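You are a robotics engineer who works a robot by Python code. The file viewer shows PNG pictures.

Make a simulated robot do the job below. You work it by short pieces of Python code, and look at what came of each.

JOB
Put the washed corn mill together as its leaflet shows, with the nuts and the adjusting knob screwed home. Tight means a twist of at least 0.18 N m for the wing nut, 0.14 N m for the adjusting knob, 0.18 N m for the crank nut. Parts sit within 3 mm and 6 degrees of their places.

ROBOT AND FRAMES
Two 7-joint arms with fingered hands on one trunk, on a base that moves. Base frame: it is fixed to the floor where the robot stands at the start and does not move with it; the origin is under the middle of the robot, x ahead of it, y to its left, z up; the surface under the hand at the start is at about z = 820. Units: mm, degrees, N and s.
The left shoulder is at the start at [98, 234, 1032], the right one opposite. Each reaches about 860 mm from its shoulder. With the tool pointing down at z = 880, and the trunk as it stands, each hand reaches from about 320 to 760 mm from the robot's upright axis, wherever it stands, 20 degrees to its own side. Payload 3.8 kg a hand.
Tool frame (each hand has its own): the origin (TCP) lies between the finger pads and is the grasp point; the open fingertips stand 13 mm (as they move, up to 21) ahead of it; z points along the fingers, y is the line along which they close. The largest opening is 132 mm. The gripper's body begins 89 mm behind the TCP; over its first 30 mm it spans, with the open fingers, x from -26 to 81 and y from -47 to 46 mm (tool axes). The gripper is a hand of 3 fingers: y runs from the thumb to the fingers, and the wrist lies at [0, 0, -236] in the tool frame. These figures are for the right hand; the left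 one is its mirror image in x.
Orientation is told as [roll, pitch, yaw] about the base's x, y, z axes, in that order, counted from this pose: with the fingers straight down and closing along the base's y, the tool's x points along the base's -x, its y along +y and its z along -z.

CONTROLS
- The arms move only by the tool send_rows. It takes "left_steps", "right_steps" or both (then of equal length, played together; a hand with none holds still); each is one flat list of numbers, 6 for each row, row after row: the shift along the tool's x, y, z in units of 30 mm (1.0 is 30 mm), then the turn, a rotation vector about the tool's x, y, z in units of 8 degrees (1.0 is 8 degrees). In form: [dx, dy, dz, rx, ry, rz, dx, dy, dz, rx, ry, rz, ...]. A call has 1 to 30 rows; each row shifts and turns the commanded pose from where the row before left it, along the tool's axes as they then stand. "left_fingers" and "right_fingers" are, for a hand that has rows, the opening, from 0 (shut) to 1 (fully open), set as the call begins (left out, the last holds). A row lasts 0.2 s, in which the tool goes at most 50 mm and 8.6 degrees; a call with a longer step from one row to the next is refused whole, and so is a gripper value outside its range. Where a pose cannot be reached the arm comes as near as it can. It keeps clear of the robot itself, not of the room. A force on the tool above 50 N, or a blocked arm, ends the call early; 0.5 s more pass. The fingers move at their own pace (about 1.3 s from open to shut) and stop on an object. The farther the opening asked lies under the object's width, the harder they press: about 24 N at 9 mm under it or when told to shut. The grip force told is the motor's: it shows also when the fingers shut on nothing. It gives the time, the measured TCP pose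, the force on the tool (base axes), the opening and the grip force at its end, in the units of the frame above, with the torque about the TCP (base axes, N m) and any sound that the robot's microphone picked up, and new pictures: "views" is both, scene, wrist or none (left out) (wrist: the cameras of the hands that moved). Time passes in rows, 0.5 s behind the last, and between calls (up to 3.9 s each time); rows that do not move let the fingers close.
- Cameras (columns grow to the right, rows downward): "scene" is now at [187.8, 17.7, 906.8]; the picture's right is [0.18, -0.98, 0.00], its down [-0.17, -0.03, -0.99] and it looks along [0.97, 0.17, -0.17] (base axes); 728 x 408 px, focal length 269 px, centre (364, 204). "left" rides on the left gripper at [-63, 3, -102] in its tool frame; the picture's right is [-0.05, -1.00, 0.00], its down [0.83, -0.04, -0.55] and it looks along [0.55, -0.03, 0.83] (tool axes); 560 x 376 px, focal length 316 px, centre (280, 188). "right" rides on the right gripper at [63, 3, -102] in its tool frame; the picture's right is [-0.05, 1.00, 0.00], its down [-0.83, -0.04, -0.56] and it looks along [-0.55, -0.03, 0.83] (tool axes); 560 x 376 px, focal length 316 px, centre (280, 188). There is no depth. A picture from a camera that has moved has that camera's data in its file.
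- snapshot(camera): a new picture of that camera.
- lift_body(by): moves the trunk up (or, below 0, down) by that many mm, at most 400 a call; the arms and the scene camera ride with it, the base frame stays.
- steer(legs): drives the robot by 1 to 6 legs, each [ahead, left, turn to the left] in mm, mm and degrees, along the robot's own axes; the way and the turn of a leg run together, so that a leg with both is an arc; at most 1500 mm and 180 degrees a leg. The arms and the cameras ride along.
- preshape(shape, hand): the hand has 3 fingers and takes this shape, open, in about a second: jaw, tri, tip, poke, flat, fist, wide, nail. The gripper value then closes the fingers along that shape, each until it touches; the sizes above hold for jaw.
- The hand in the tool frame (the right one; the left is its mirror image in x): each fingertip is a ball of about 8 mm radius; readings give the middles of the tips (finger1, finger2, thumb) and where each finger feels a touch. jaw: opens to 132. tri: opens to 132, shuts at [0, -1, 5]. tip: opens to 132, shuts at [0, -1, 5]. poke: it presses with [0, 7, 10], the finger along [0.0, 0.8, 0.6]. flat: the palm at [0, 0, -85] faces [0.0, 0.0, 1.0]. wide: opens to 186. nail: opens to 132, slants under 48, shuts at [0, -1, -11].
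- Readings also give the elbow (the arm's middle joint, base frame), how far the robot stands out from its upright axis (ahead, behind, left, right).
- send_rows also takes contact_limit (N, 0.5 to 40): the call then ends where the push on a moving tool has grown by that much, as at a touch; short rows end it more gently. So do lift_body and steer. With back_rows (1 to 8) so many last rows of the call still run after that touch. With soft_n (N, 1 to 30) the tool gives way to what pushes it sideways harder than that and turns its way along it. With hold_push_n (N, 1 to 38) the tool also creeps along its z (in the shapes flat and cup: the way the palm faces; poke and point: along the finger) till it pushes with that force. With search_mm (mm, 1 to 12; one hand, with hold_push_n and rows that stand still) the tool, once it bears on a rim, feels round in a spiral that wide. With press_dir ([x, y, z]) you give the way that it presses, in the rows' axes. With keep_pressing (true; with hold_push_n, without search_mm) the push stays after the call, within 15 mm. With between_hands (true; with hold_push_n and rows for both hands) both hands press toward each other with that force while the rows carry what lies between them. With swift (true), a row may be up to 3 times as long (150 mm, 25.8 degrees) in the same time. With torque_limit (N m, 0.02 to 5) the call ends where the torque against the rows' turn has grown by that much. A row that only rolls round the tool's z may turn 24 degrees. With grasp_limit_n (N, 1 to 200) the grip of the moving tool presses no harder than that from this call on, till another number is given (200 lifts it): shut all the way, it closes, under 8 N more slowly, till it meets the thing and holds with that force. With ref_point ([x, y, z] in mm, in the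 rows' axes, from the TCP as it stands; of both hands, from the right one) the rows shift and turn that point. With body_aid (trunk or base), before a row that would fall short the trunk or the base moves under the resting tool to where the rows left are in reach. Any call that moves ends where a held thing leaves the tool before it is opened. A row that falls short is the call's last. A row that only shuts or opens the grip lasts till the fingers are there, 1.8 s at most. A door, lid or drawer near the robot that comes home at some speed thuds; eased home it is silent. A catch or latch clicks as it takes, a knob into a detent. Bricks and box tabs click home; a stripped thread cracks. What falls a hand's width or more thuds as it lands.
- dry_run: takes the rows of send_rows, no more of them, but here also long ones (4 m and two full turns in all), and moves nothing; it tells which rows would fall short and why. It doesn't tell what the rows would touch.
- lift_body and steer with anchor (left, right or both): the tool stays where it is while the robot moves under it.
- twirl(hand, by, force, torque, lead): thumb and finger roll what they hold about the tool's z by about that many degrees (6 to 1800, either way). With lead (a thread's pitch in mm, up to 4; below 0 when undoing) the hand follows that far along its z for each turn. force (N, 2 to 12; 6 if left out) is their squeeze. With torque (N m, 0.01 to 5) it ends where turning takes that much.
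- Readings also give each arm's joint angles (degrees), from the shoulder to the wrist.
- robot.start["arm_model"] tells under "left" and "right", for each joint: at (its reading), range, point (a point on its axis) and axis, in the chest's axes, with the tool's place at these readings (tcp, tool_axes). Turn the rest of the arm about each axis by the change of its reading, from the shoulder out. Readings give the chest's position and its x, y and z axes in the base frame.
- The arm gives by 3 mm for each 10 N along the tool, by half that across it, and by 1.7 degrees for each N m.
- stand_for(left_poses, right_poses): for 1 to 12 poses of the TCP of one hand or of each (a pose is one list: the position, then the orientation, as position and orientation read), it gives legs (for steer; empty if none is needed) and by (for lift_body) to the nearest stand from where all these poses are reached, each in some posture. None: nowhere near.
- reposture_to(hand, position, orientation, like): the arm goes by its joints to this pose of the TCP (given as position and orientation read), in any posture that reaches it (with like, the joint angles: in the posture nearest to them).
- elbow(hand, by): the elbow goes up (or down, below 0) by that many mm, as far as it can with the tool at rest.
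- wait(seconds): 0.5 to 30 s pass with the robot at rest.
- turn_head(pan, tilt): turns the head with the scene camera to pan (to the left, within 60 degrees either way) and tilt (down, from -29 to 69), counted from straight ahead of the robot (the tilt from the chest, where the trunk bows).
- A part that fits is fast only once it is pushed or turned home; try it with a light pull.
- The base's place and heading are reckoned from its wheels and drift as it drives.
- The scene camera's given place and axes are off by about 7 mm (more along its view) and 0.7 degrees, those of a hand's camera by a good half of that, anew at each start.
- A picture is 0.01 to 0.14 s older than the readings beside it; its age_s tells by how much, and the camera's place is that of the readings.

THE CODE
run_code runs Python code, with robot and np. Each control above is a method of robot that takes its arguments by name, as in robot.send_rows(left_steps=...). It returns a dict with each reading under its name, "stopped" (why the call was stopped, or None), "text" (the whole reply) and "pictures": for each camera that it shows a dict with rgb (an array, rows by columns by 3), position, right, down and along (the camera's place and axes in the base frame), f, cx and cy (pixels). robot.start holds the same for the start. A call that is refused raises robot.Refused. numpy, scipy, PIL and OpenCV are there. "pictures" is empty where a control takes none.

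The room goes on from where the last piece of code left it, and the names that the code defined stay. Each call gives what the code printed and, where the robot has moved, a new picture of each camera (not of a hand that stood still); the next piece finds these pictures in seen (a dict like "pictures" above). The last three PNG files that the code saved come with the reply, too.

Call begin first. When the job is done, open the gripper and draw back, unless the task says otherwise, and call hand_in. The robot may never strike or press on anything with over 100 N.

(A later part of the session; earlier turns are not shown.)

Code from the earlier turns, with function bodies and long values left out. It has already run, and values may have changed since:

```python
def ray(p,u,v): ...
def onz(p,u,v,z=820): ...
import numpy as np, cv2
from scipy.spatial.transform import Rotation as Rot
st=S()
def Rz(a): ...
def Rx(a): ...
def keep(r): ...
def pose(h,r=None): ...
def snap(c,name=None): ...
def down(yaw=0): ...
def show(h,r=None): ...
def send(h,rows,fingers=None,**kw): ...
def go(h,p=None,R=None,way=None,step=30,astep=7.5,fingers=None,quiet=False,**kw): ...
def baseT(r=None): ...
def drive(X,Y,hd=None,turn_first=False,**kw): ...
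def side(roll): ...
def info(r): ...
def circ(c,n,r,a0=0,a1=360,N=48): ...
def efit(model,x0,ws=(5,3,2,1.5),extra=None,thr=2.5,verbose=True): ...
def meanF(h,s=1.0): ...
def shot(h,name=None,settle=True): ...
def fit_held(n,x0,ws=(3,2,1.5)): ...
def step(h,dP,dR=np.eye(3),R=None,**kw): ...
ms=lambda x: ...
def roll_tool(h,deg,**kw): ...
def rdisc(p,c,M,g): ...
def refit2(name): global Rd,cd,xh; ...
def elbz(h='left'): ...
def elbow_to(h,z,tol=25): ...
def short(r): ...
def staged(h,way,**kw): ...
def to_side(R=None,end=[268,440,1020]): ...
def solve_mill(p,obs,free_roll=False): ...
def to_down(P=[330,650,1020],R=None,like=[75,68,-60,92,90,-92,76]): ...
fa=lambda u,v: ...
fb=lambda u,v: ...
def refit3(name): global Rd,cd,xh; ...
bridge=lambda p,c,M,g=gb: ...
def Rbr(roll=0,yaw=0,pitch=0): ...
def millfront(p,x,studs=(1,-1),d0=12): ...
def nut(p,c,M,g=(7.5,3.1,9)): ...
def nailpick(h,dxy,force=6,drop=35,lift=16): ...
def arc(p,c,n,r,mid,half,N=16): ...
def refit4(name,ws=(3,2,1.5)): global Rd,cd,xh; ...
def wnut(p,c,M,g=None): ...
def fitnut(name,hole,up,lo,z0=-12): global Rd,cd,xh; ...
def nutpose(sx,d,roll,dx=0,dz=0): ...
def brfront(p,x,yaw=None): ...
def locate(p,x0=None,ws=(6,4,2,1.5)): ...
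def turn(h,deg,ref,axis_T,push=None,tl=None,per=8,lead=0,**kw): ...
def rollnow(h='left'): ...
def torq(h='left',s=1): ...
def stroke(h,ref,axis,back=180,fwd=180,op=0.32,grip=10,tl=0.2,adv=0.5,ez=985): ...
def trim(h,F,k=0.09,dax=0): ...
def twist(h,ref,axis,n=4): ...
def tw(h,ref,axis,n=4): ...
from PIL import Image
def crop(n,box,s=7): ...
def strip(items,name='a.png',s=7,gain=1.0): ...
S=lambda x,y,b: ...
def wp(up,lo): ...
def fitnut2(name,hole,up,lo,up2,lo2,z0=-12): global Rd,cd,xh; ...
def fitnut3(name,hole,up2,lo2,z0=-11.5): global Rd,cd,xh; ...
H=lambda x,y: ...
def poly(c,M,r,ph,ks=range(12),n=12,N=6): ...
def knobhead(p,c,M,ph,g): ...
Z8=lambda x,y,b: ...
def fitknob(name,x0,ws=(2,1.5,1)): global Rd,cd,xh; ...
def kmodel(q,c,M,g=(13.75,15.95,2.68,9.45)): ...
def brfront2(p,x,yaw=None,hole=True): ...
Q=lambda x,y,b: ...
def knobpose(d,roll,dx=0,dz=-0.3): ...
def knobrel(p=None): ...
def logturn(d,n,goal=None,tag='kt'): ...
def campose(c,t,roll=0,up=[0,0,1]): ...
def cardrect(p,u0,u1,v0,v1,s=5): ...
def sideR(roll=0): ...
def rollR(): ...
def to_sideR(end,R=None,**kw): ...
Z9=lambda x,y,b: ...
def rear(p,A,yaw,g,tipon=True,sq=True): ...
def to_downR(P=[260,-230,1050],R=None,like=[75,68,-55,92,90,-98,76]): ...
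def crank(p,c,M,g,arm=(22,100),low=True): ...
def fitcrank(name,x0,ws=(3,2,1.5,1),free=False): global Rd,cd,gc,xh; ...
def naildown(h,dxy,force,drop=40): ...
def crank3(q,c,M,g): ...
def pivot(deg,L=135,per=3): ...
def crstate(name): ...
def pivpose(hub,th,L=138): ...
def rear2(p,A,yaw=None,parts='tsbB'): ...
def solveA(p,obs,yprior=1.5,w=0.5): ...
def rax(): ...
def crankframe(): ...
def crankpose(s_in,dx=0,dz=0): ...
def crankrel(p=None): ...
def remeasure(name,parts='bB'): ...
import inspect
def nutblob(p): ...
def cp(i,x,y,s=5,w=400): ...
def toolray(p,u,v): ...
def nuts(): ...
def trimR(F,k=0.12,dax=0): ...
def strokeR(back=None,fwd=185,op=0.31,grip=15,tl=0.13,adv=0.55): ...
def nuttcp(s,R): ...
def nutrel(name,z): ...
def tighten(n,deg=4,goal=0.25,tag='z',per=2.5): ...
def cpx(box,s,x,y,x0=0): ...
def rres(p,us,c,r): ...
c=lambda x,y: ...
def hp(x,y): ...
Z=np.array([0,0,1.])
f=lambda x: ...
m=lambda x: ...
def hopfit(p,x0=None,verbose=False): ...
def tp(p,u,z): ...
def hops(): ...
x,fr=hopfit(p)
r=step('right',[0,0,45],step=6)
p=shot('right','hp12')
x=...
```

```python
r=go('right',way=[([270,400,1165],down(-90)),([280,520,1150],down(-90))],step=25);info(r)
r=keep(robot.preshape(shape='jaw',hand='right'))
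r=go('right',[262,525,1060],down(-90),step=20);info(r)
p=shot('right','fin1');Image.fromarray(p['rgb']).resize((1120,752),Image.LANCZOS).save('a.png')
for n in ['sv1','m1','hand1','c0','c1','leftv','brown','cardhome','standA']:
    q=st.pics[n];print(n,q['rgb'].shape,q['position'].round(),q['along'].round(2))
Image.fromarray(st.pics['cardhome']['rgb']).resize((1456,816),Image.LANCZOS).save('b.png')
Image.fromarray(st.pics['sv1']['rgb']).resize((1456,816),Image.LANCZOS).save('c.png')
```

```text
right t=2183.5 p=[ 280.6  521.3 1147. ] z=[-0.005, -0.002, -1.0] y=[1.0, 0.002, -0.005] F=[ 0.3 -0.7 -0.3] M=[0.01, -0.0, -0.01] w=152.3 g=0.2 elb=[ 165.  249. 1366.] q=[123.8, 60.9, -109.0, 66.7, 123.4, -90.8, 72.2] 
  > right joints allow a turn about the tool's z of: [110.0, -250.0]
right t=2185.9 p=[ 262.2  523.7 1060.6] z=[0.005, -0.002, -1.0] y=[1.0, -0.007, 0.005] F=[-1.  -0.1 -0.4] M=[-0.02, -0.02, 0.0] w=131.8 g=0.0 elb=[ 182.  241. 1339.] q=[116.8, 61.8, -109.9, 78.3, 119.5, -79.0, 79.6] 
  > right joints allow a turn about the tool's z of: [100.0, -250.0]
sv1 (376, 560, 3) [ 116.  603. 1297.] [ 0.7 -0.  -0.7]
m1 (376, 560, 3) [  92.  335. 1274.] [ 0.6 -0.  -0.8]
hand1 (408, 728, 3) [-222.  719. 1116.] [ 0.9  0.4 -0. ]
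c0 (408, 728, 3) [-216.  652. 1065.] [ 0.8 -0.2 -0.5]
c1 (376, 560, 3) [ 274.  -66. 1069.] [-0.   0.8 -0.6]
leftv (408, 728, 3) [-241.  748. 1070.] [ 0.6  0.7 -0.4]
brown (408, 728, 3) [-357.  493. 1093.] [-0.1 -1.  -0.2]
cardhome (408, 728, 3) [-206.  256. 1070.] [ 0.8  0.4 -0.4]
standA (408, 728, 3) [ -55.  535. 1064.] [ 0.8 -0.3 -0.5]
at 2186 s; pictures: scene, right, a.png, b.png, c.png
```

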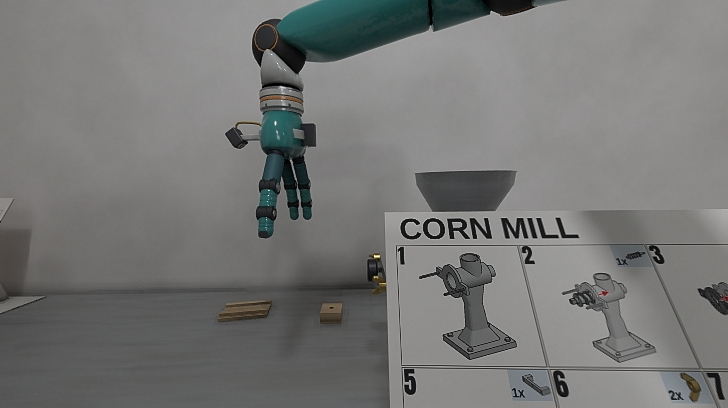

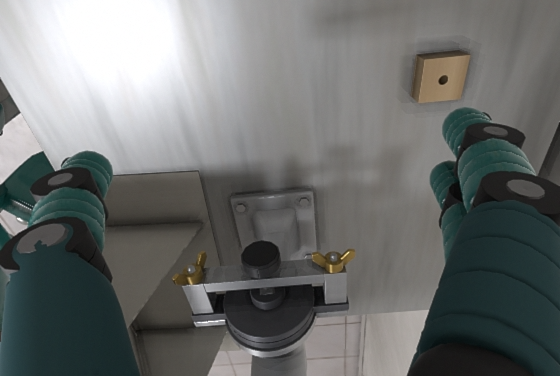

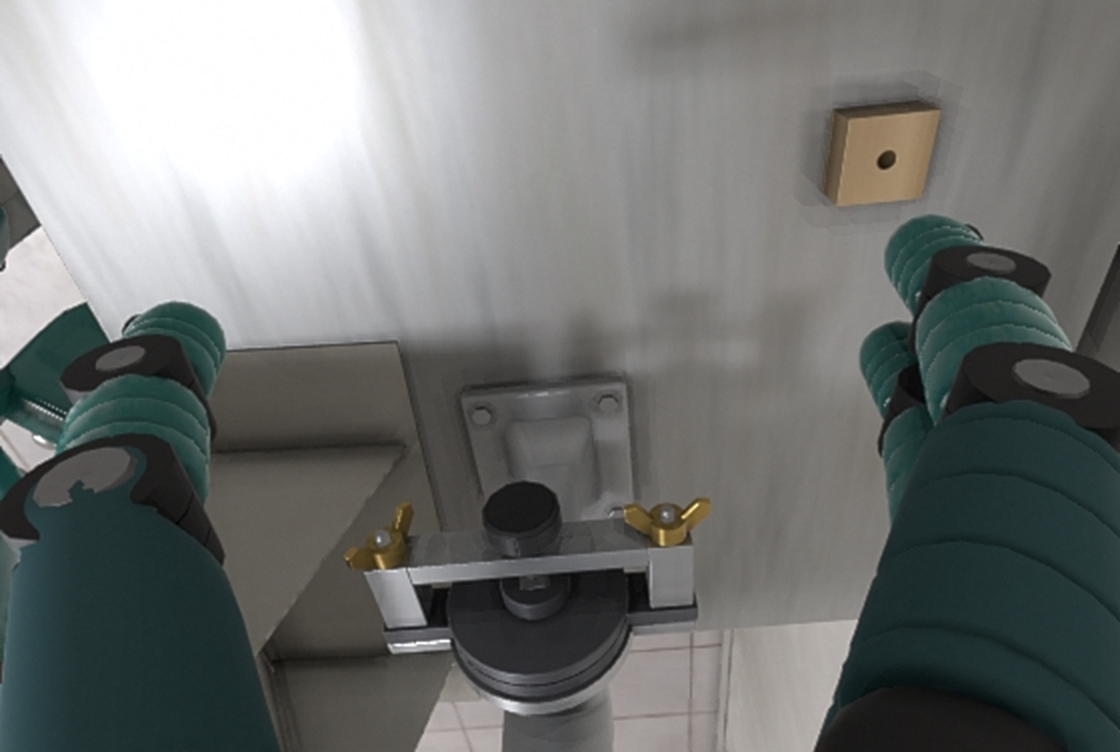

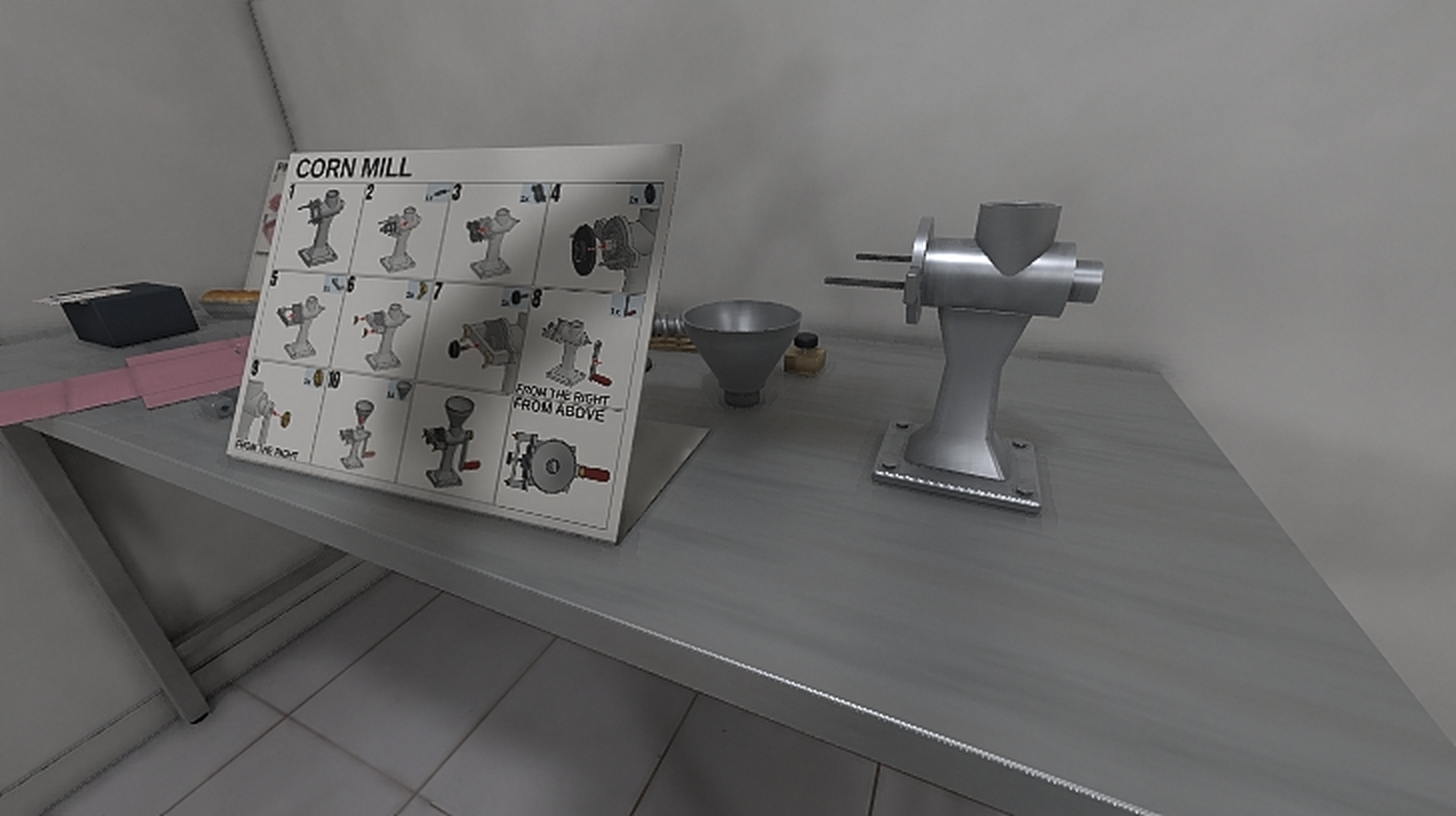

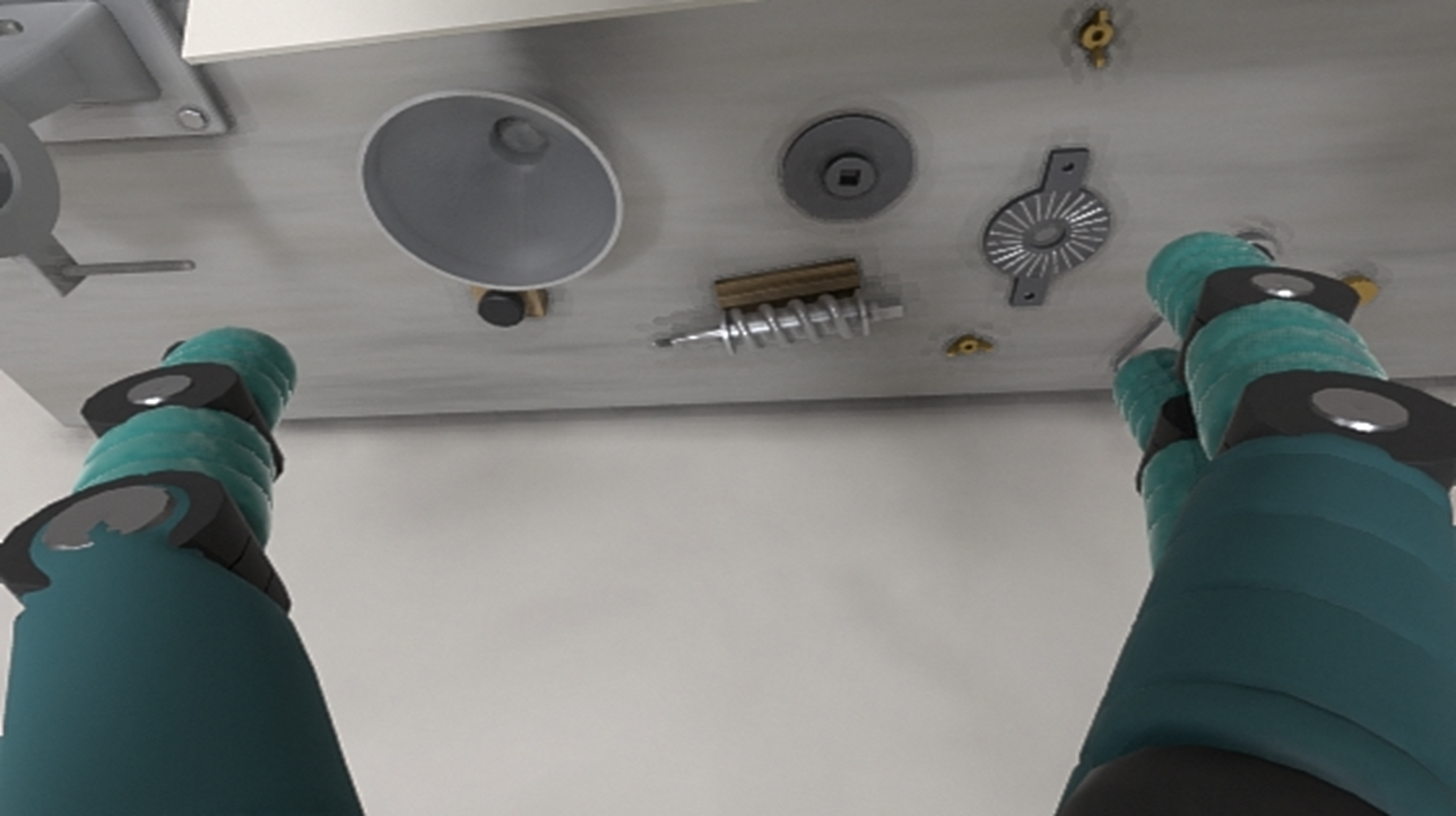

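```python
q=st.pics['cardhome']
bo={k:onz(q,*H(*u),835) for k,u in dict(fl=(889,465),fr=(1024,491),bl=(902,426),br=(1020,444)).items()};print(bo)
co={k:onz(q,*H(*u),820.5) for k,u in dict(R=(616,542),L=(227,455),rearR=(710,429),hop=(742,401)).items()};print(co,np.linalg.norm(co['R']-co['L']),np.linalg.norm(co['R']-co['rearR']))
print('table edge then',[onz(q,*H(*u),819.5).round() for u in [(1156,813),(660,635),(60,425),(1164,373),(1455,745)]])
p=st.pics['fin1'];bn={k:onz(p,*H(*u),835) for k,u in dict(fl=(481,414),bl=(607,401)).items()};print(bn,'card rear-left now',onz(p,*H(398,342),822),onz(p,*H(440,530),822),'edge',onz(p,*H(0,155),819.5),onz(p,*H(105,335),819.5))
p=st.pics['hp1'];print('card rear right',onz(p,*H(468,447),822),'table end',onz(p,*H(457,367),819.5),onz(p,*H(1022,319),819.5))
```

```text
{'fl': array([205.6, 296.9, 835. ]), 'fr': array([209.7, 194.8, 835. ]), 'bl': array([284.9, 298. , 835. ]), 'br': array([292.5, 195.6, 835. ])}
{'R': array([ 40.6, 458.5, 820.5]), 'L': array([ -7. , 858.4, 820.5]), 'rearR': array([226.9, 476.2, 820.5]), 'hop': array([303.8, 474.3, 820.5])} 402.80339639227856 187.11425455888647
table edge then [array([ -9., 148., 820.]), array([-17., 387., 820.]), array([ -44., 1091.,  820.]), array([612.,  19., 820.]), array([ 85.,  14., 820.])]
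{'fl': array([205.2, 339. , 835. ]), 'bl': array([288.2, 344.6, 835. ])} card rear-left now [157.5 389.2 822. ] [156.7 217.6 822. ] edge [-31.1 514.5 819.5] [-25.8 403.6 819.5]
card rear right [156.8 -29.2 822. ] table end [157.9  54.7 819.5] [609.4  79.4 819.5]
at 2186 s; pictures: none, as the robot has not moved
```

```python
r=keep(robot.turn_head(pan=0,tilt=22))
r=send('right',[[0]*6],fingers=0.27)
r=drive(-300,680,48)
b=baseT();Pp=np.array([b[0],b[1],1070])+Rz(b[2])@np.array([400,-315,0]);print(Pp)
r=go('right',Pp,down(-90),step=25);info(r)
r=drive(-505,850,48)
r=drive(-505,850,-38);show('left');show('right')
q=snap('scene','fin2');Image.fromarray(q['rgb']).resize((1456,816),Image.LANCZOS).save('a.png')
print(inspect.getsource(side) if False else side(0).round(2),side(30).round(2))
```

```text
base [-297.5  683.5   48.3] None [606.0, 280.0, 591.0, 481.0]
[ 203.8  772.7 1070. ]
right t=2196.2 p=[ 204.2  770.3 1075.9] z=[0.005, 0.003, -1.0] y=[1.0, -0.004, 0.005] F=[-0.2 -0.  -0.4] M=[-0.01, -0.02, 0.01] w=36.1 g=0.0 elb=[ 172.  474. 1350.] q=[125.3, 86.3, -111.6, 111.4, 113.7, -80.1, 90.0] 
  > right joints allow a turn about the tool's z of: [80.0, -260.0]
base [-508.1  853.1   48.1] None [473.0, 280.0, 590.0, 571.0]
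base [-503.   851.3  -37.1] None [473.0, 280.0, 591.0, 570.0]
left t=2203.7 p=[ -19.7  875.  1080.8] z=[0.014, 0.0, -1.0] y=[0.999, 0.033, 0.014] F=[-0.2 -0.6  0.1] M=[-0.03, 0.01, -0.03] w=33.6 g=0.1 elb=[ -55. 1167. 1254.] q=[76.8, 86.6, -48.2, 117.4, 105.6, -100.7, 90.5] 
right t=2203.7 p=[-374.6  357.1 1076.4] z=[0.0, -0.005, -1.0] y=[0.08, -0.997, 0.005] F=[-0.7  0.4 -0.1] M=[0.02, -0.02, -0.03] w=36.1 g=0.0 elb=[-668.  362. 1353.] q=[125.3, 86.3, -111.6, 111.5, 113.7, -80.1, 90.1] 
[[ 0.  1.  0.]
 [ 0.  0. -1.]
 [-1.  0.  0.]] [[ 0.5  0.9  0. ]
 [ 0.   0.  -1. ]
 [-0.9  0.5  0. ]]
at 2204 s; pictures: scene, right, left, a.png
```

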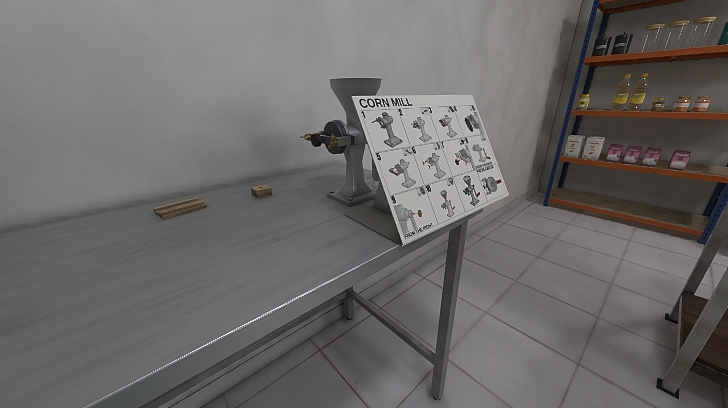

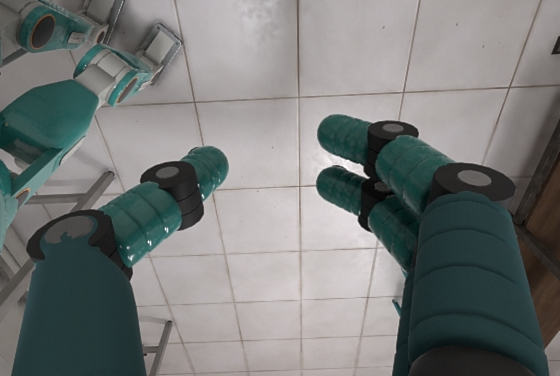

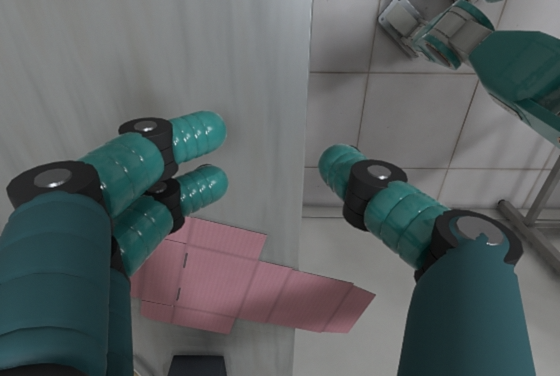

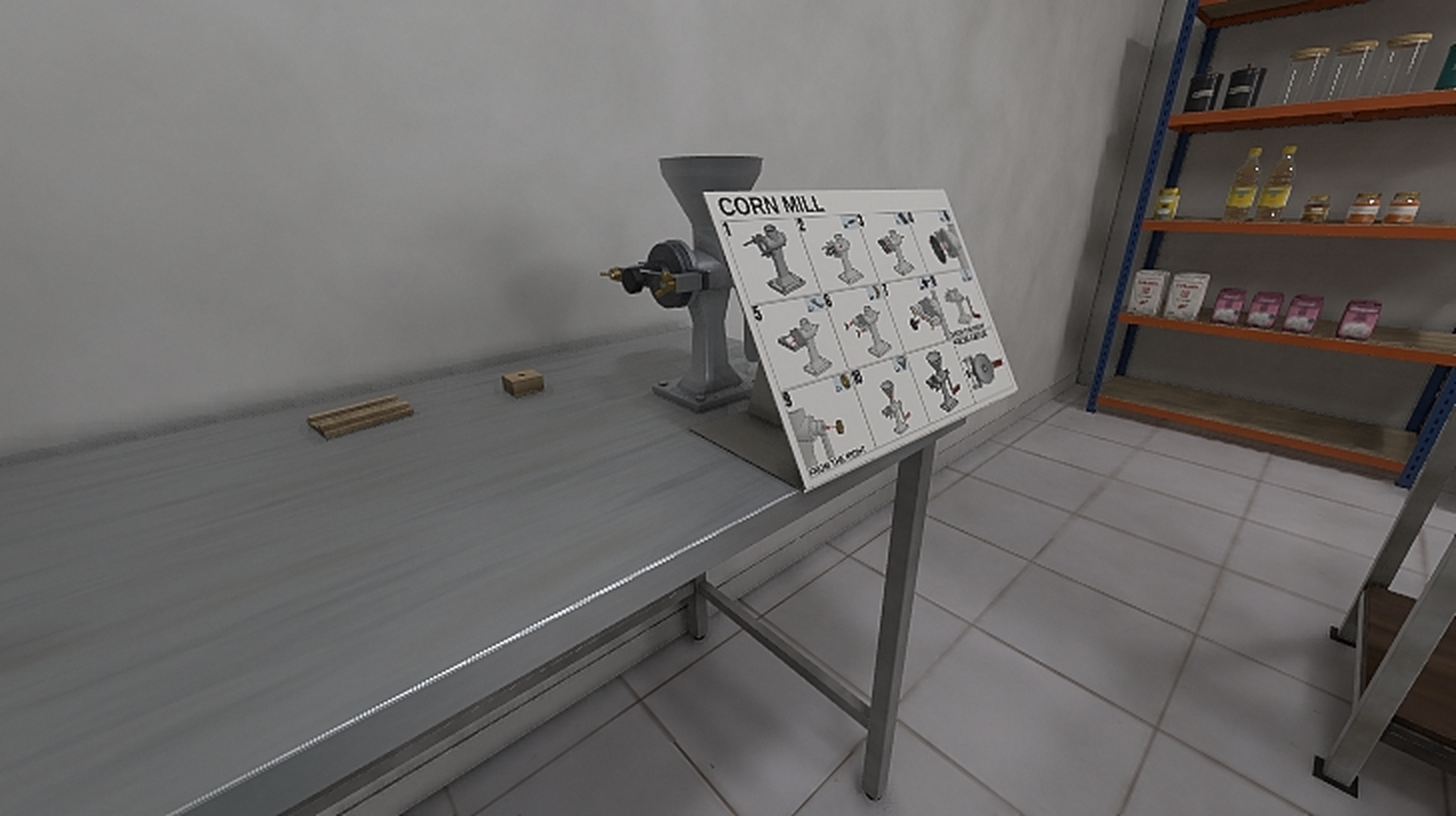

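```python
R=side(0)
r=go('left',[105,760,1030],down(-90),step=25);info(r)
print(staged('left',[([105,720,1020],Rx(65)@R,1150),([80,660,1030],Rx(42)@R,1080),([60,600,1030],Rx(20)@R,1020),([55,560,985],side(-30),1000)]))
show('left')
p=shot('left','cb1');Image.fromarray(p['rgb']).resize((1120,752),Image.LANCZOS).save('a.png')
```

```text
left t=2206.6 p=[ 103.5  761.9 1037.4] z=[0.005, -0.0, -1.0] y=[1.0, -0.002, 0.005] F=[ 0.1 -0.   0.8] M=[0.01, -0.03, -0.03] w=33.7 g=0.1 elb=[ -16. 1027. 1212.] q=[82.6, 60.4, -56.0, 77.2, 88.7, -101.8, 71.3] 
  > left joints allow a turn about the tool's z of: [240.0, -100.0]
    [ 104.  719. 1021.] 1152 [ 65.  63. -38.  85.  89. -83.  70.]
    [  81.  660. 1028.] 1105 [ 53.  60. -29.  94.  90. -62.  70.]
    [  60.  601. 1031.] 1036 [ 43.  50. -23.  95.  90. -42.  61.]
    [ 55. 560. 985.] 946 [ 35.  29. -14.  81. 109. -36.  50.]
True
left t=2213.6 p=[ 55.  559.7 985.1] z=[-0.004, -1.0, 0.006] y=[0.865, -0.006, -0.501] F=[-0.9 -0.1  0.4] M=[0.03, 0.01, -0.01] w=33.7 g=0.0 elb=[-128. 1030.  946.] q=[34.6, 29.1, -13.8, 81.4, 108.7, -36.5, 49.6]
at 2214 s; pictures: scene, left, a.png
```

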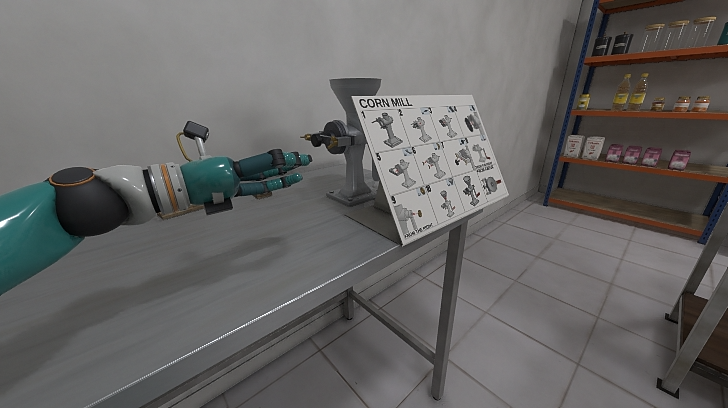

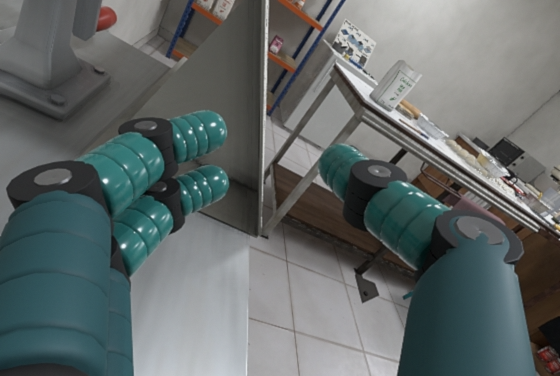

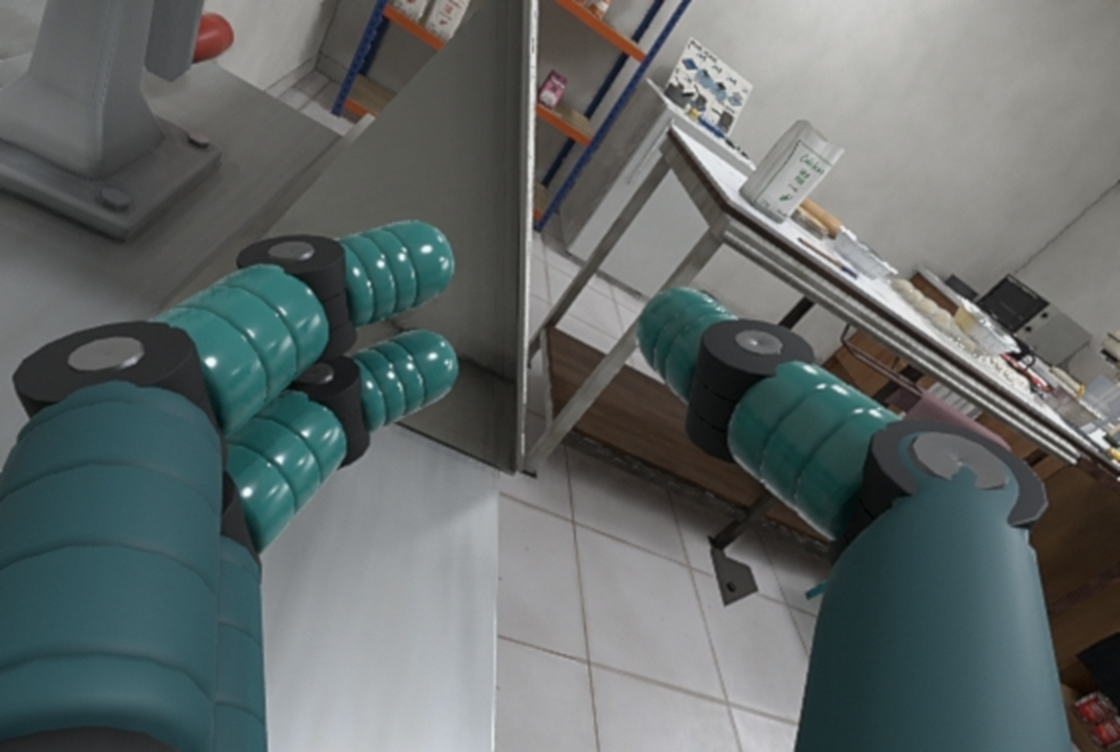

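```python
p=st.pics['cb1'];c0_=onz(p,*H(521,472),820.5);print(c0_)
def ony(p,u,Y):
    o,d=ray(p,*u);return o+d*(Y-o[1])/d[1]
e1=ony(p,H(532,0),c0_[1]);e2=ony(p,H(527,250),c0_[1]);print(e1,e2,np.degrees(np.arctan2(e1[0]-c0_[0],e1[2]-c0_[2])),'bolt',onz(p,*H(113,196),835))
b=baseT();r=drive(b[0],b[1]-125,-37.5)
r=go('left',[60,435,970],side(-30),step=10);info(r)
p=shot('left','cb2');Image.fromarray(p['rgb']).resize((1120,752),Image.LANCZOS).save('a.png')
```

```text
[-27.9 395.9 820.5]
[  85.7  395.9 1019.9] [ 37.6 395.9 936.3] 29.66861264374553 bolt [216.4 354.  835. ]
base [-504.   720.   -37.7] None [659.0, 280.0, 445.0, 569.0]
left t=2217.0 p=[ 60.1 432.8 975.5] z=[-0.005, -1.0, 0.006] y=[0.867, -0.008, -0.498] F=[ 0.7 -0.1  0.8] M=[-0.0, 0.02, -0.01] w=33.7 g=0.0 elb=[-131.  897.  945.] q=[34.5, 28.2, -12.5, 79.0, 109.8, -37.9, 46.7] 
  > left joints allow a turn about the tool's z of: [220.0, -150.0]
at 2218 s; pictures: scene, right, left, a.png
```

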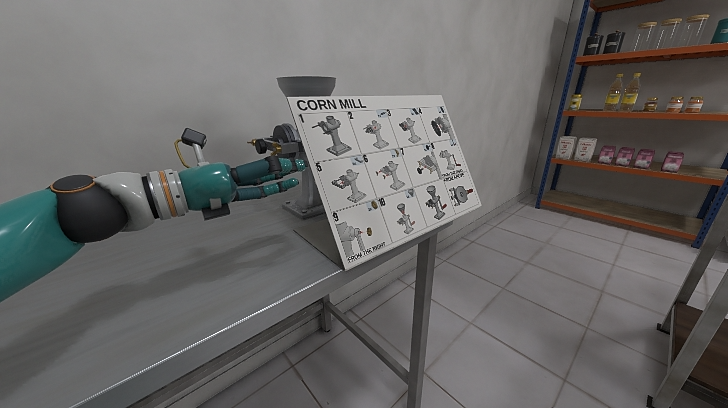

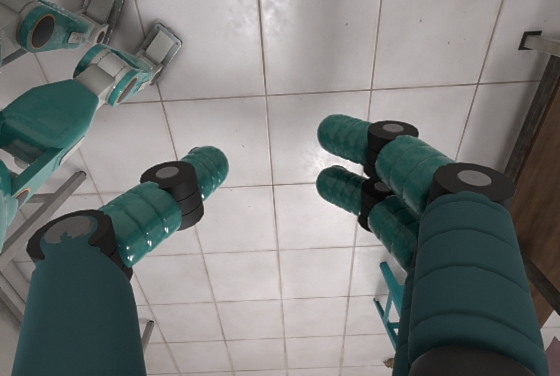

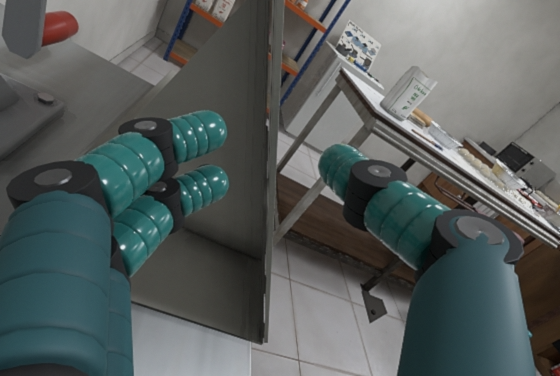

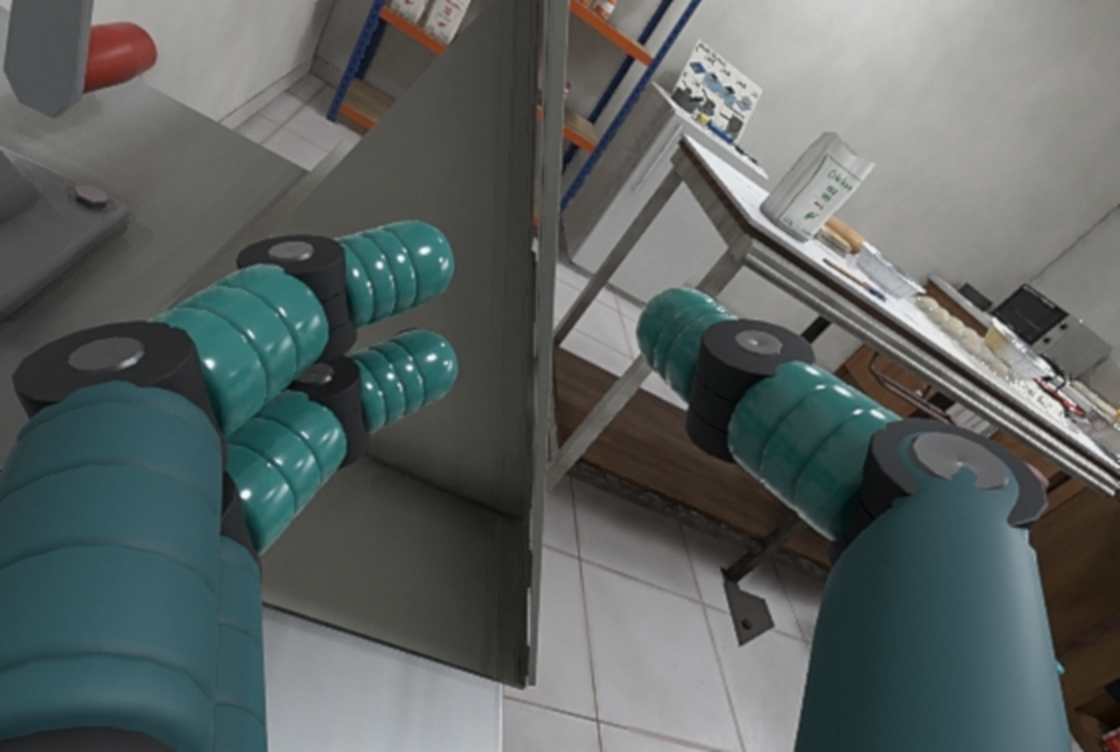

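```python
p=st.pics['cb2'];c0_=onz(p,*H(531,685),820.5);print(c0_)
e1=ony(p,H(556,20),c0_[1]);e2=ony(p,H(545,320),c0_[1]);P,R=p['tool'];print(e1,e2,R.T@(e1-P),R.T@(e2-P))
off=(R.T@(e2-P))[1]
r=step('left',R[:,1]*(off+0.5)+np.array([0,c0_[1]-25-P[1],0]),step=5,contact_limit=4);print(r['stopped'],r.get('left_touch'))
p=shot('left','cb3');Image.fromarray(p['rgb']).resize((1120,752),Image.LANCZOS).save('a.png')
```

```text
[-28.6 396.3 820.5]
[  85.6  396.3 1018.6] [ 52.6 396.3 961.6] [-49.7   0.8  37.2] [16.1  0.6 37. ]
left t=2221.1 p=[ 61.2 373.  973.8] z=[-0.004, -1.0, 0.005] y=[0.867, -0.006, -0.498] F=[0.6 0.1 0. ] M=[-0.03, 0.01, 0.03] w=33.7 g=0.0 elb=[-125.  842.  957.] q=[42.3, 21.9, -14.0, 68.3, 108.4, -36.8, 43.2] 
None None
at 2222 s; pictures: scene, left, a.png
```

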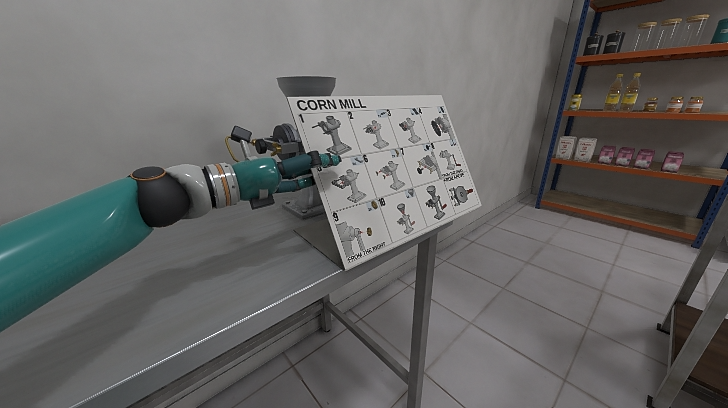

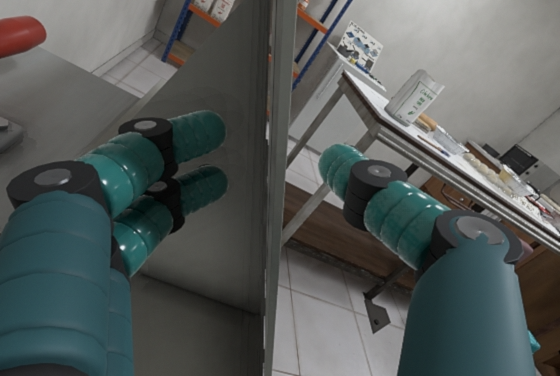

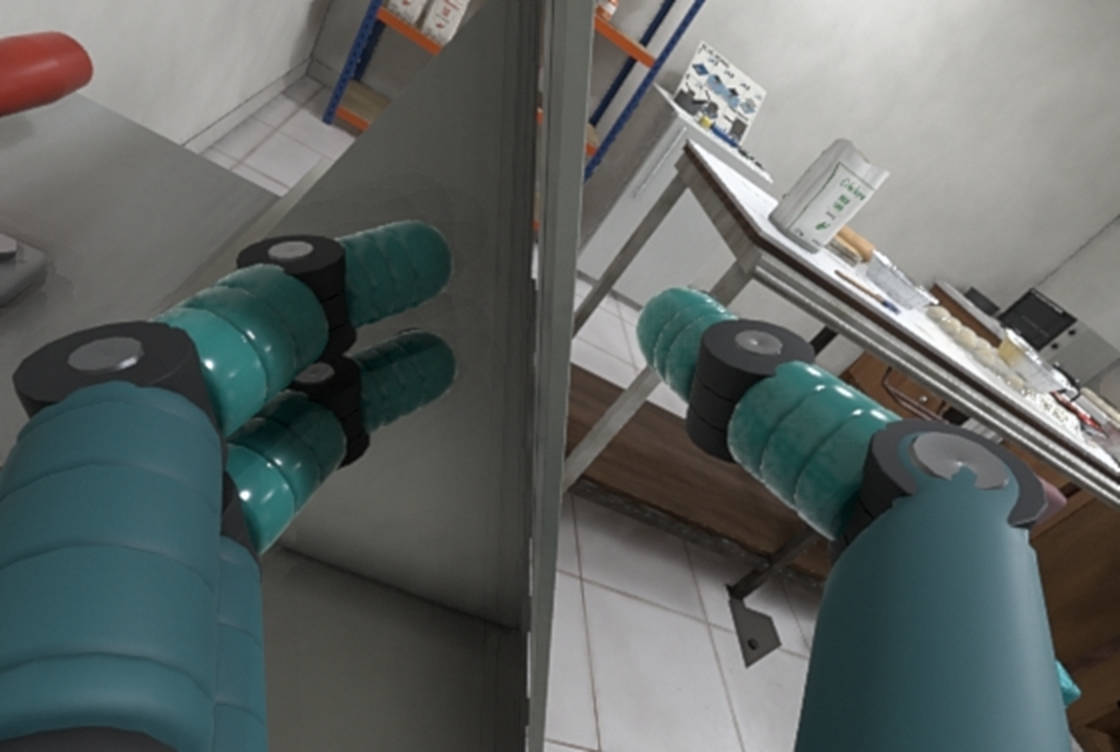

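```python
r=send('left',[[0]*6]*5,fingers=0,grasp_limit_n=10);show('left');print(meanF('left',0.8))
st.cg0=pose('left')[0].copy()
r=step('left',[0,100,0],step=6,contact_limit=8);print(r['stopped'],meanF('left',0.8))
q=snap('scene','cb4s');Image.fromarray(q['rgb']).resize((1456,816),Image.LANCZOS).save('a.png')
```

```text
left t=2223.8 p=[ 61.3 372.6 973.8] z=[0.001, -1.0, 0.004] y=[0.866, -0.001, -0.5] F=[-0.5 -0.7 -0.4] M=[-0.04, -0.03, 0.01] w=1.0 g=10.2 elb=[-125.  842.  957.] q=[42.3, 21.8, -14.1, 68.3, 108.4, -36.8, 43.3] 
    left_touch [[-11.8, -0.4, 5.2], [12.3, -0.2, 4.8], [-0.3, -2.6, 3.4]]
(array([-0. , -1.1,  0.3]), array([-0., -0., -0.]))
left t=2229.1 p=[ 61.9 472.7 974.6] z=[-0.001, -1.0, 0.004] y=[0.866, -0.003, -0.5] F=[-0.7 -1.   0.3] M=[0.06, 0.04, 0.04] w=1.1 g=9.6 elb=[-137.  928.  940.] q=[29.7, 30.8, -9.3, 83.7, 110.4, -40.2, 47.6] 
    left_touch [[-12.0, 0.5, 4.6], [12.4, -0.3, 5.0], [0.4, -3.2, 3.1]]
None (array([ 0. , -0.5,  0.2]), array([ 0.,  0., -0.]))
at 2230 s; pictures: scene, left, a.png
```

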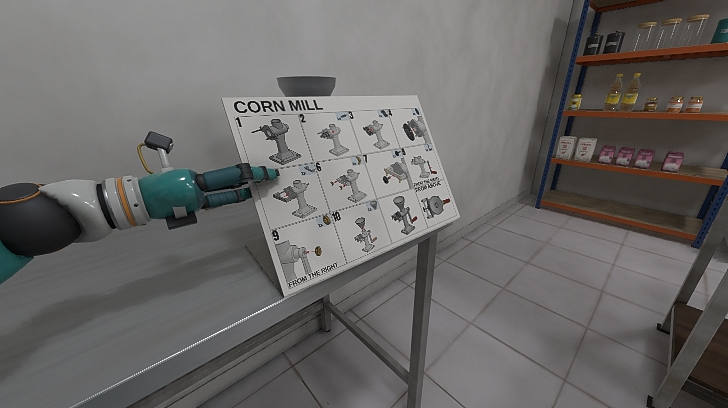

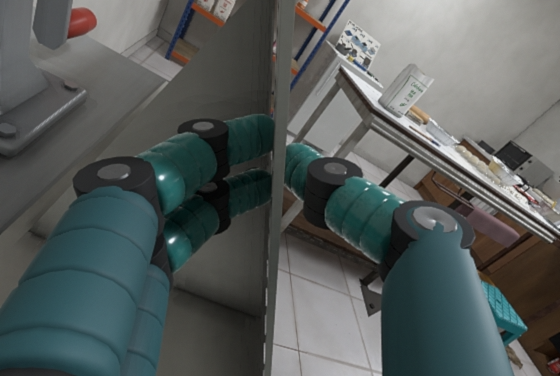

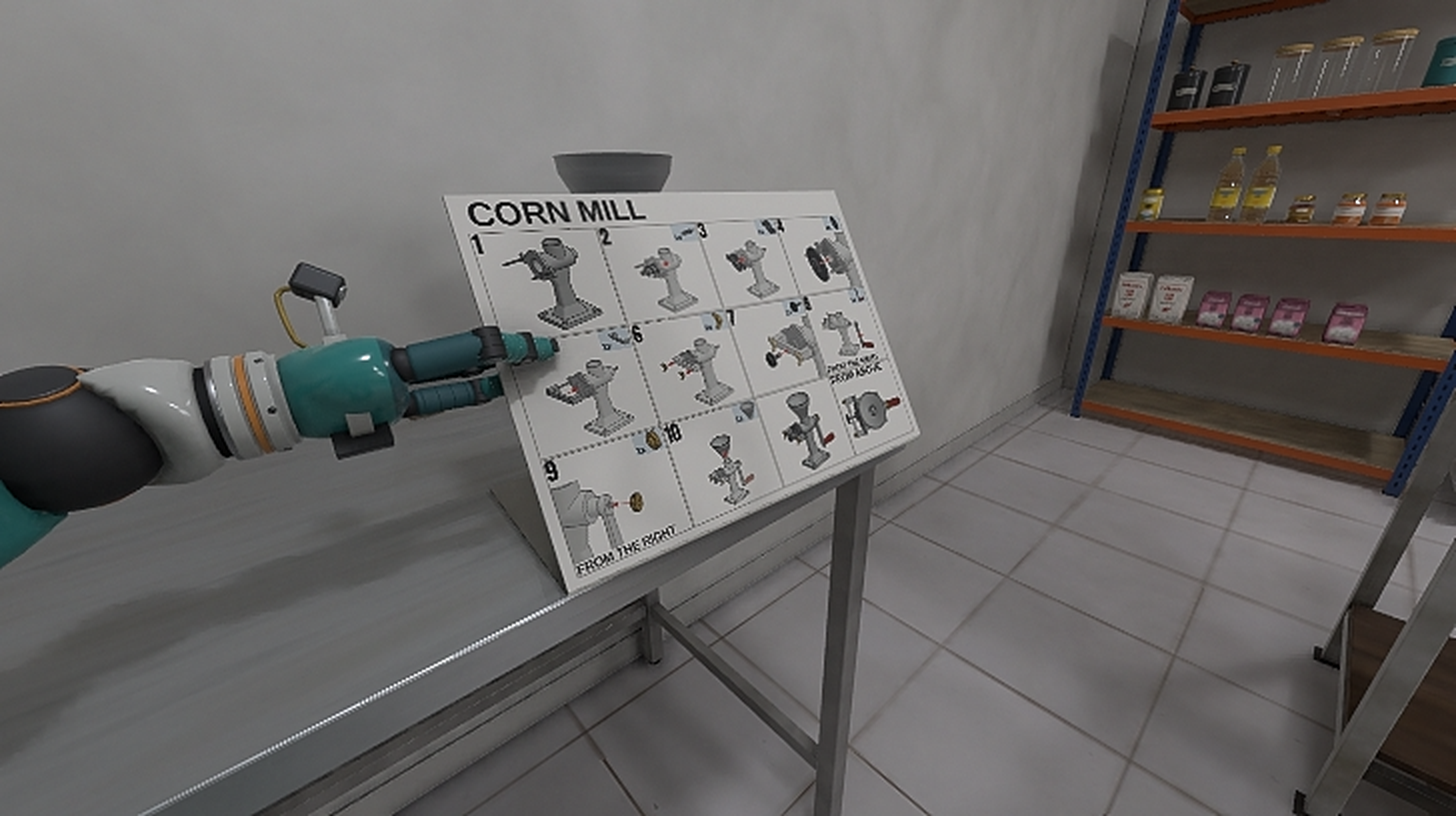

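```python
b=baseT();r=drive(b[0]+8,b[1]+300,contact_limit=10);show('left');print(pose('left')[0]-st.cg0,meanF('left',0.8))
q=snap('scene','cb5s');Image.fromarray(q['rgb']).resize((1456,816),Image.LANCZOS).save('a.png')
p=shot('left','cb5');Image.fromarray(p['rgb']).resize((1120,752),Image.LANCZOS).save('b.png')
```

```text
base [-493.4 1022.2  -37.4] None [629.0, 280.0, 458.0, 569.0]
left t=2236.5 p=[ 71.2 775.4 974.7] z=[0.005, -1.0, 0.005] y=[0.866, 0.002, -0.5] F=[-0.3 -1.1  0.6] M=[0.01, 0.02, 0.0] w=0.6 g=10.3 elb=[-131. 1229.  939.] q=[29.7, 30.7, -9.3, 83.7, 110.4, -40.3, 47.5] 
    left_touch [[-12.0, 0.0, 4.9], [12.1, 0.3, 4.0], [-0.4, -2.0, 3.8]]
[  9.9 402.7   0.9] (array([0.5, 0.2, 0.4]), array([-0.,  0.,  0.]))
at 2238 s; pictures: scene, right, left, a.png, b.png
```

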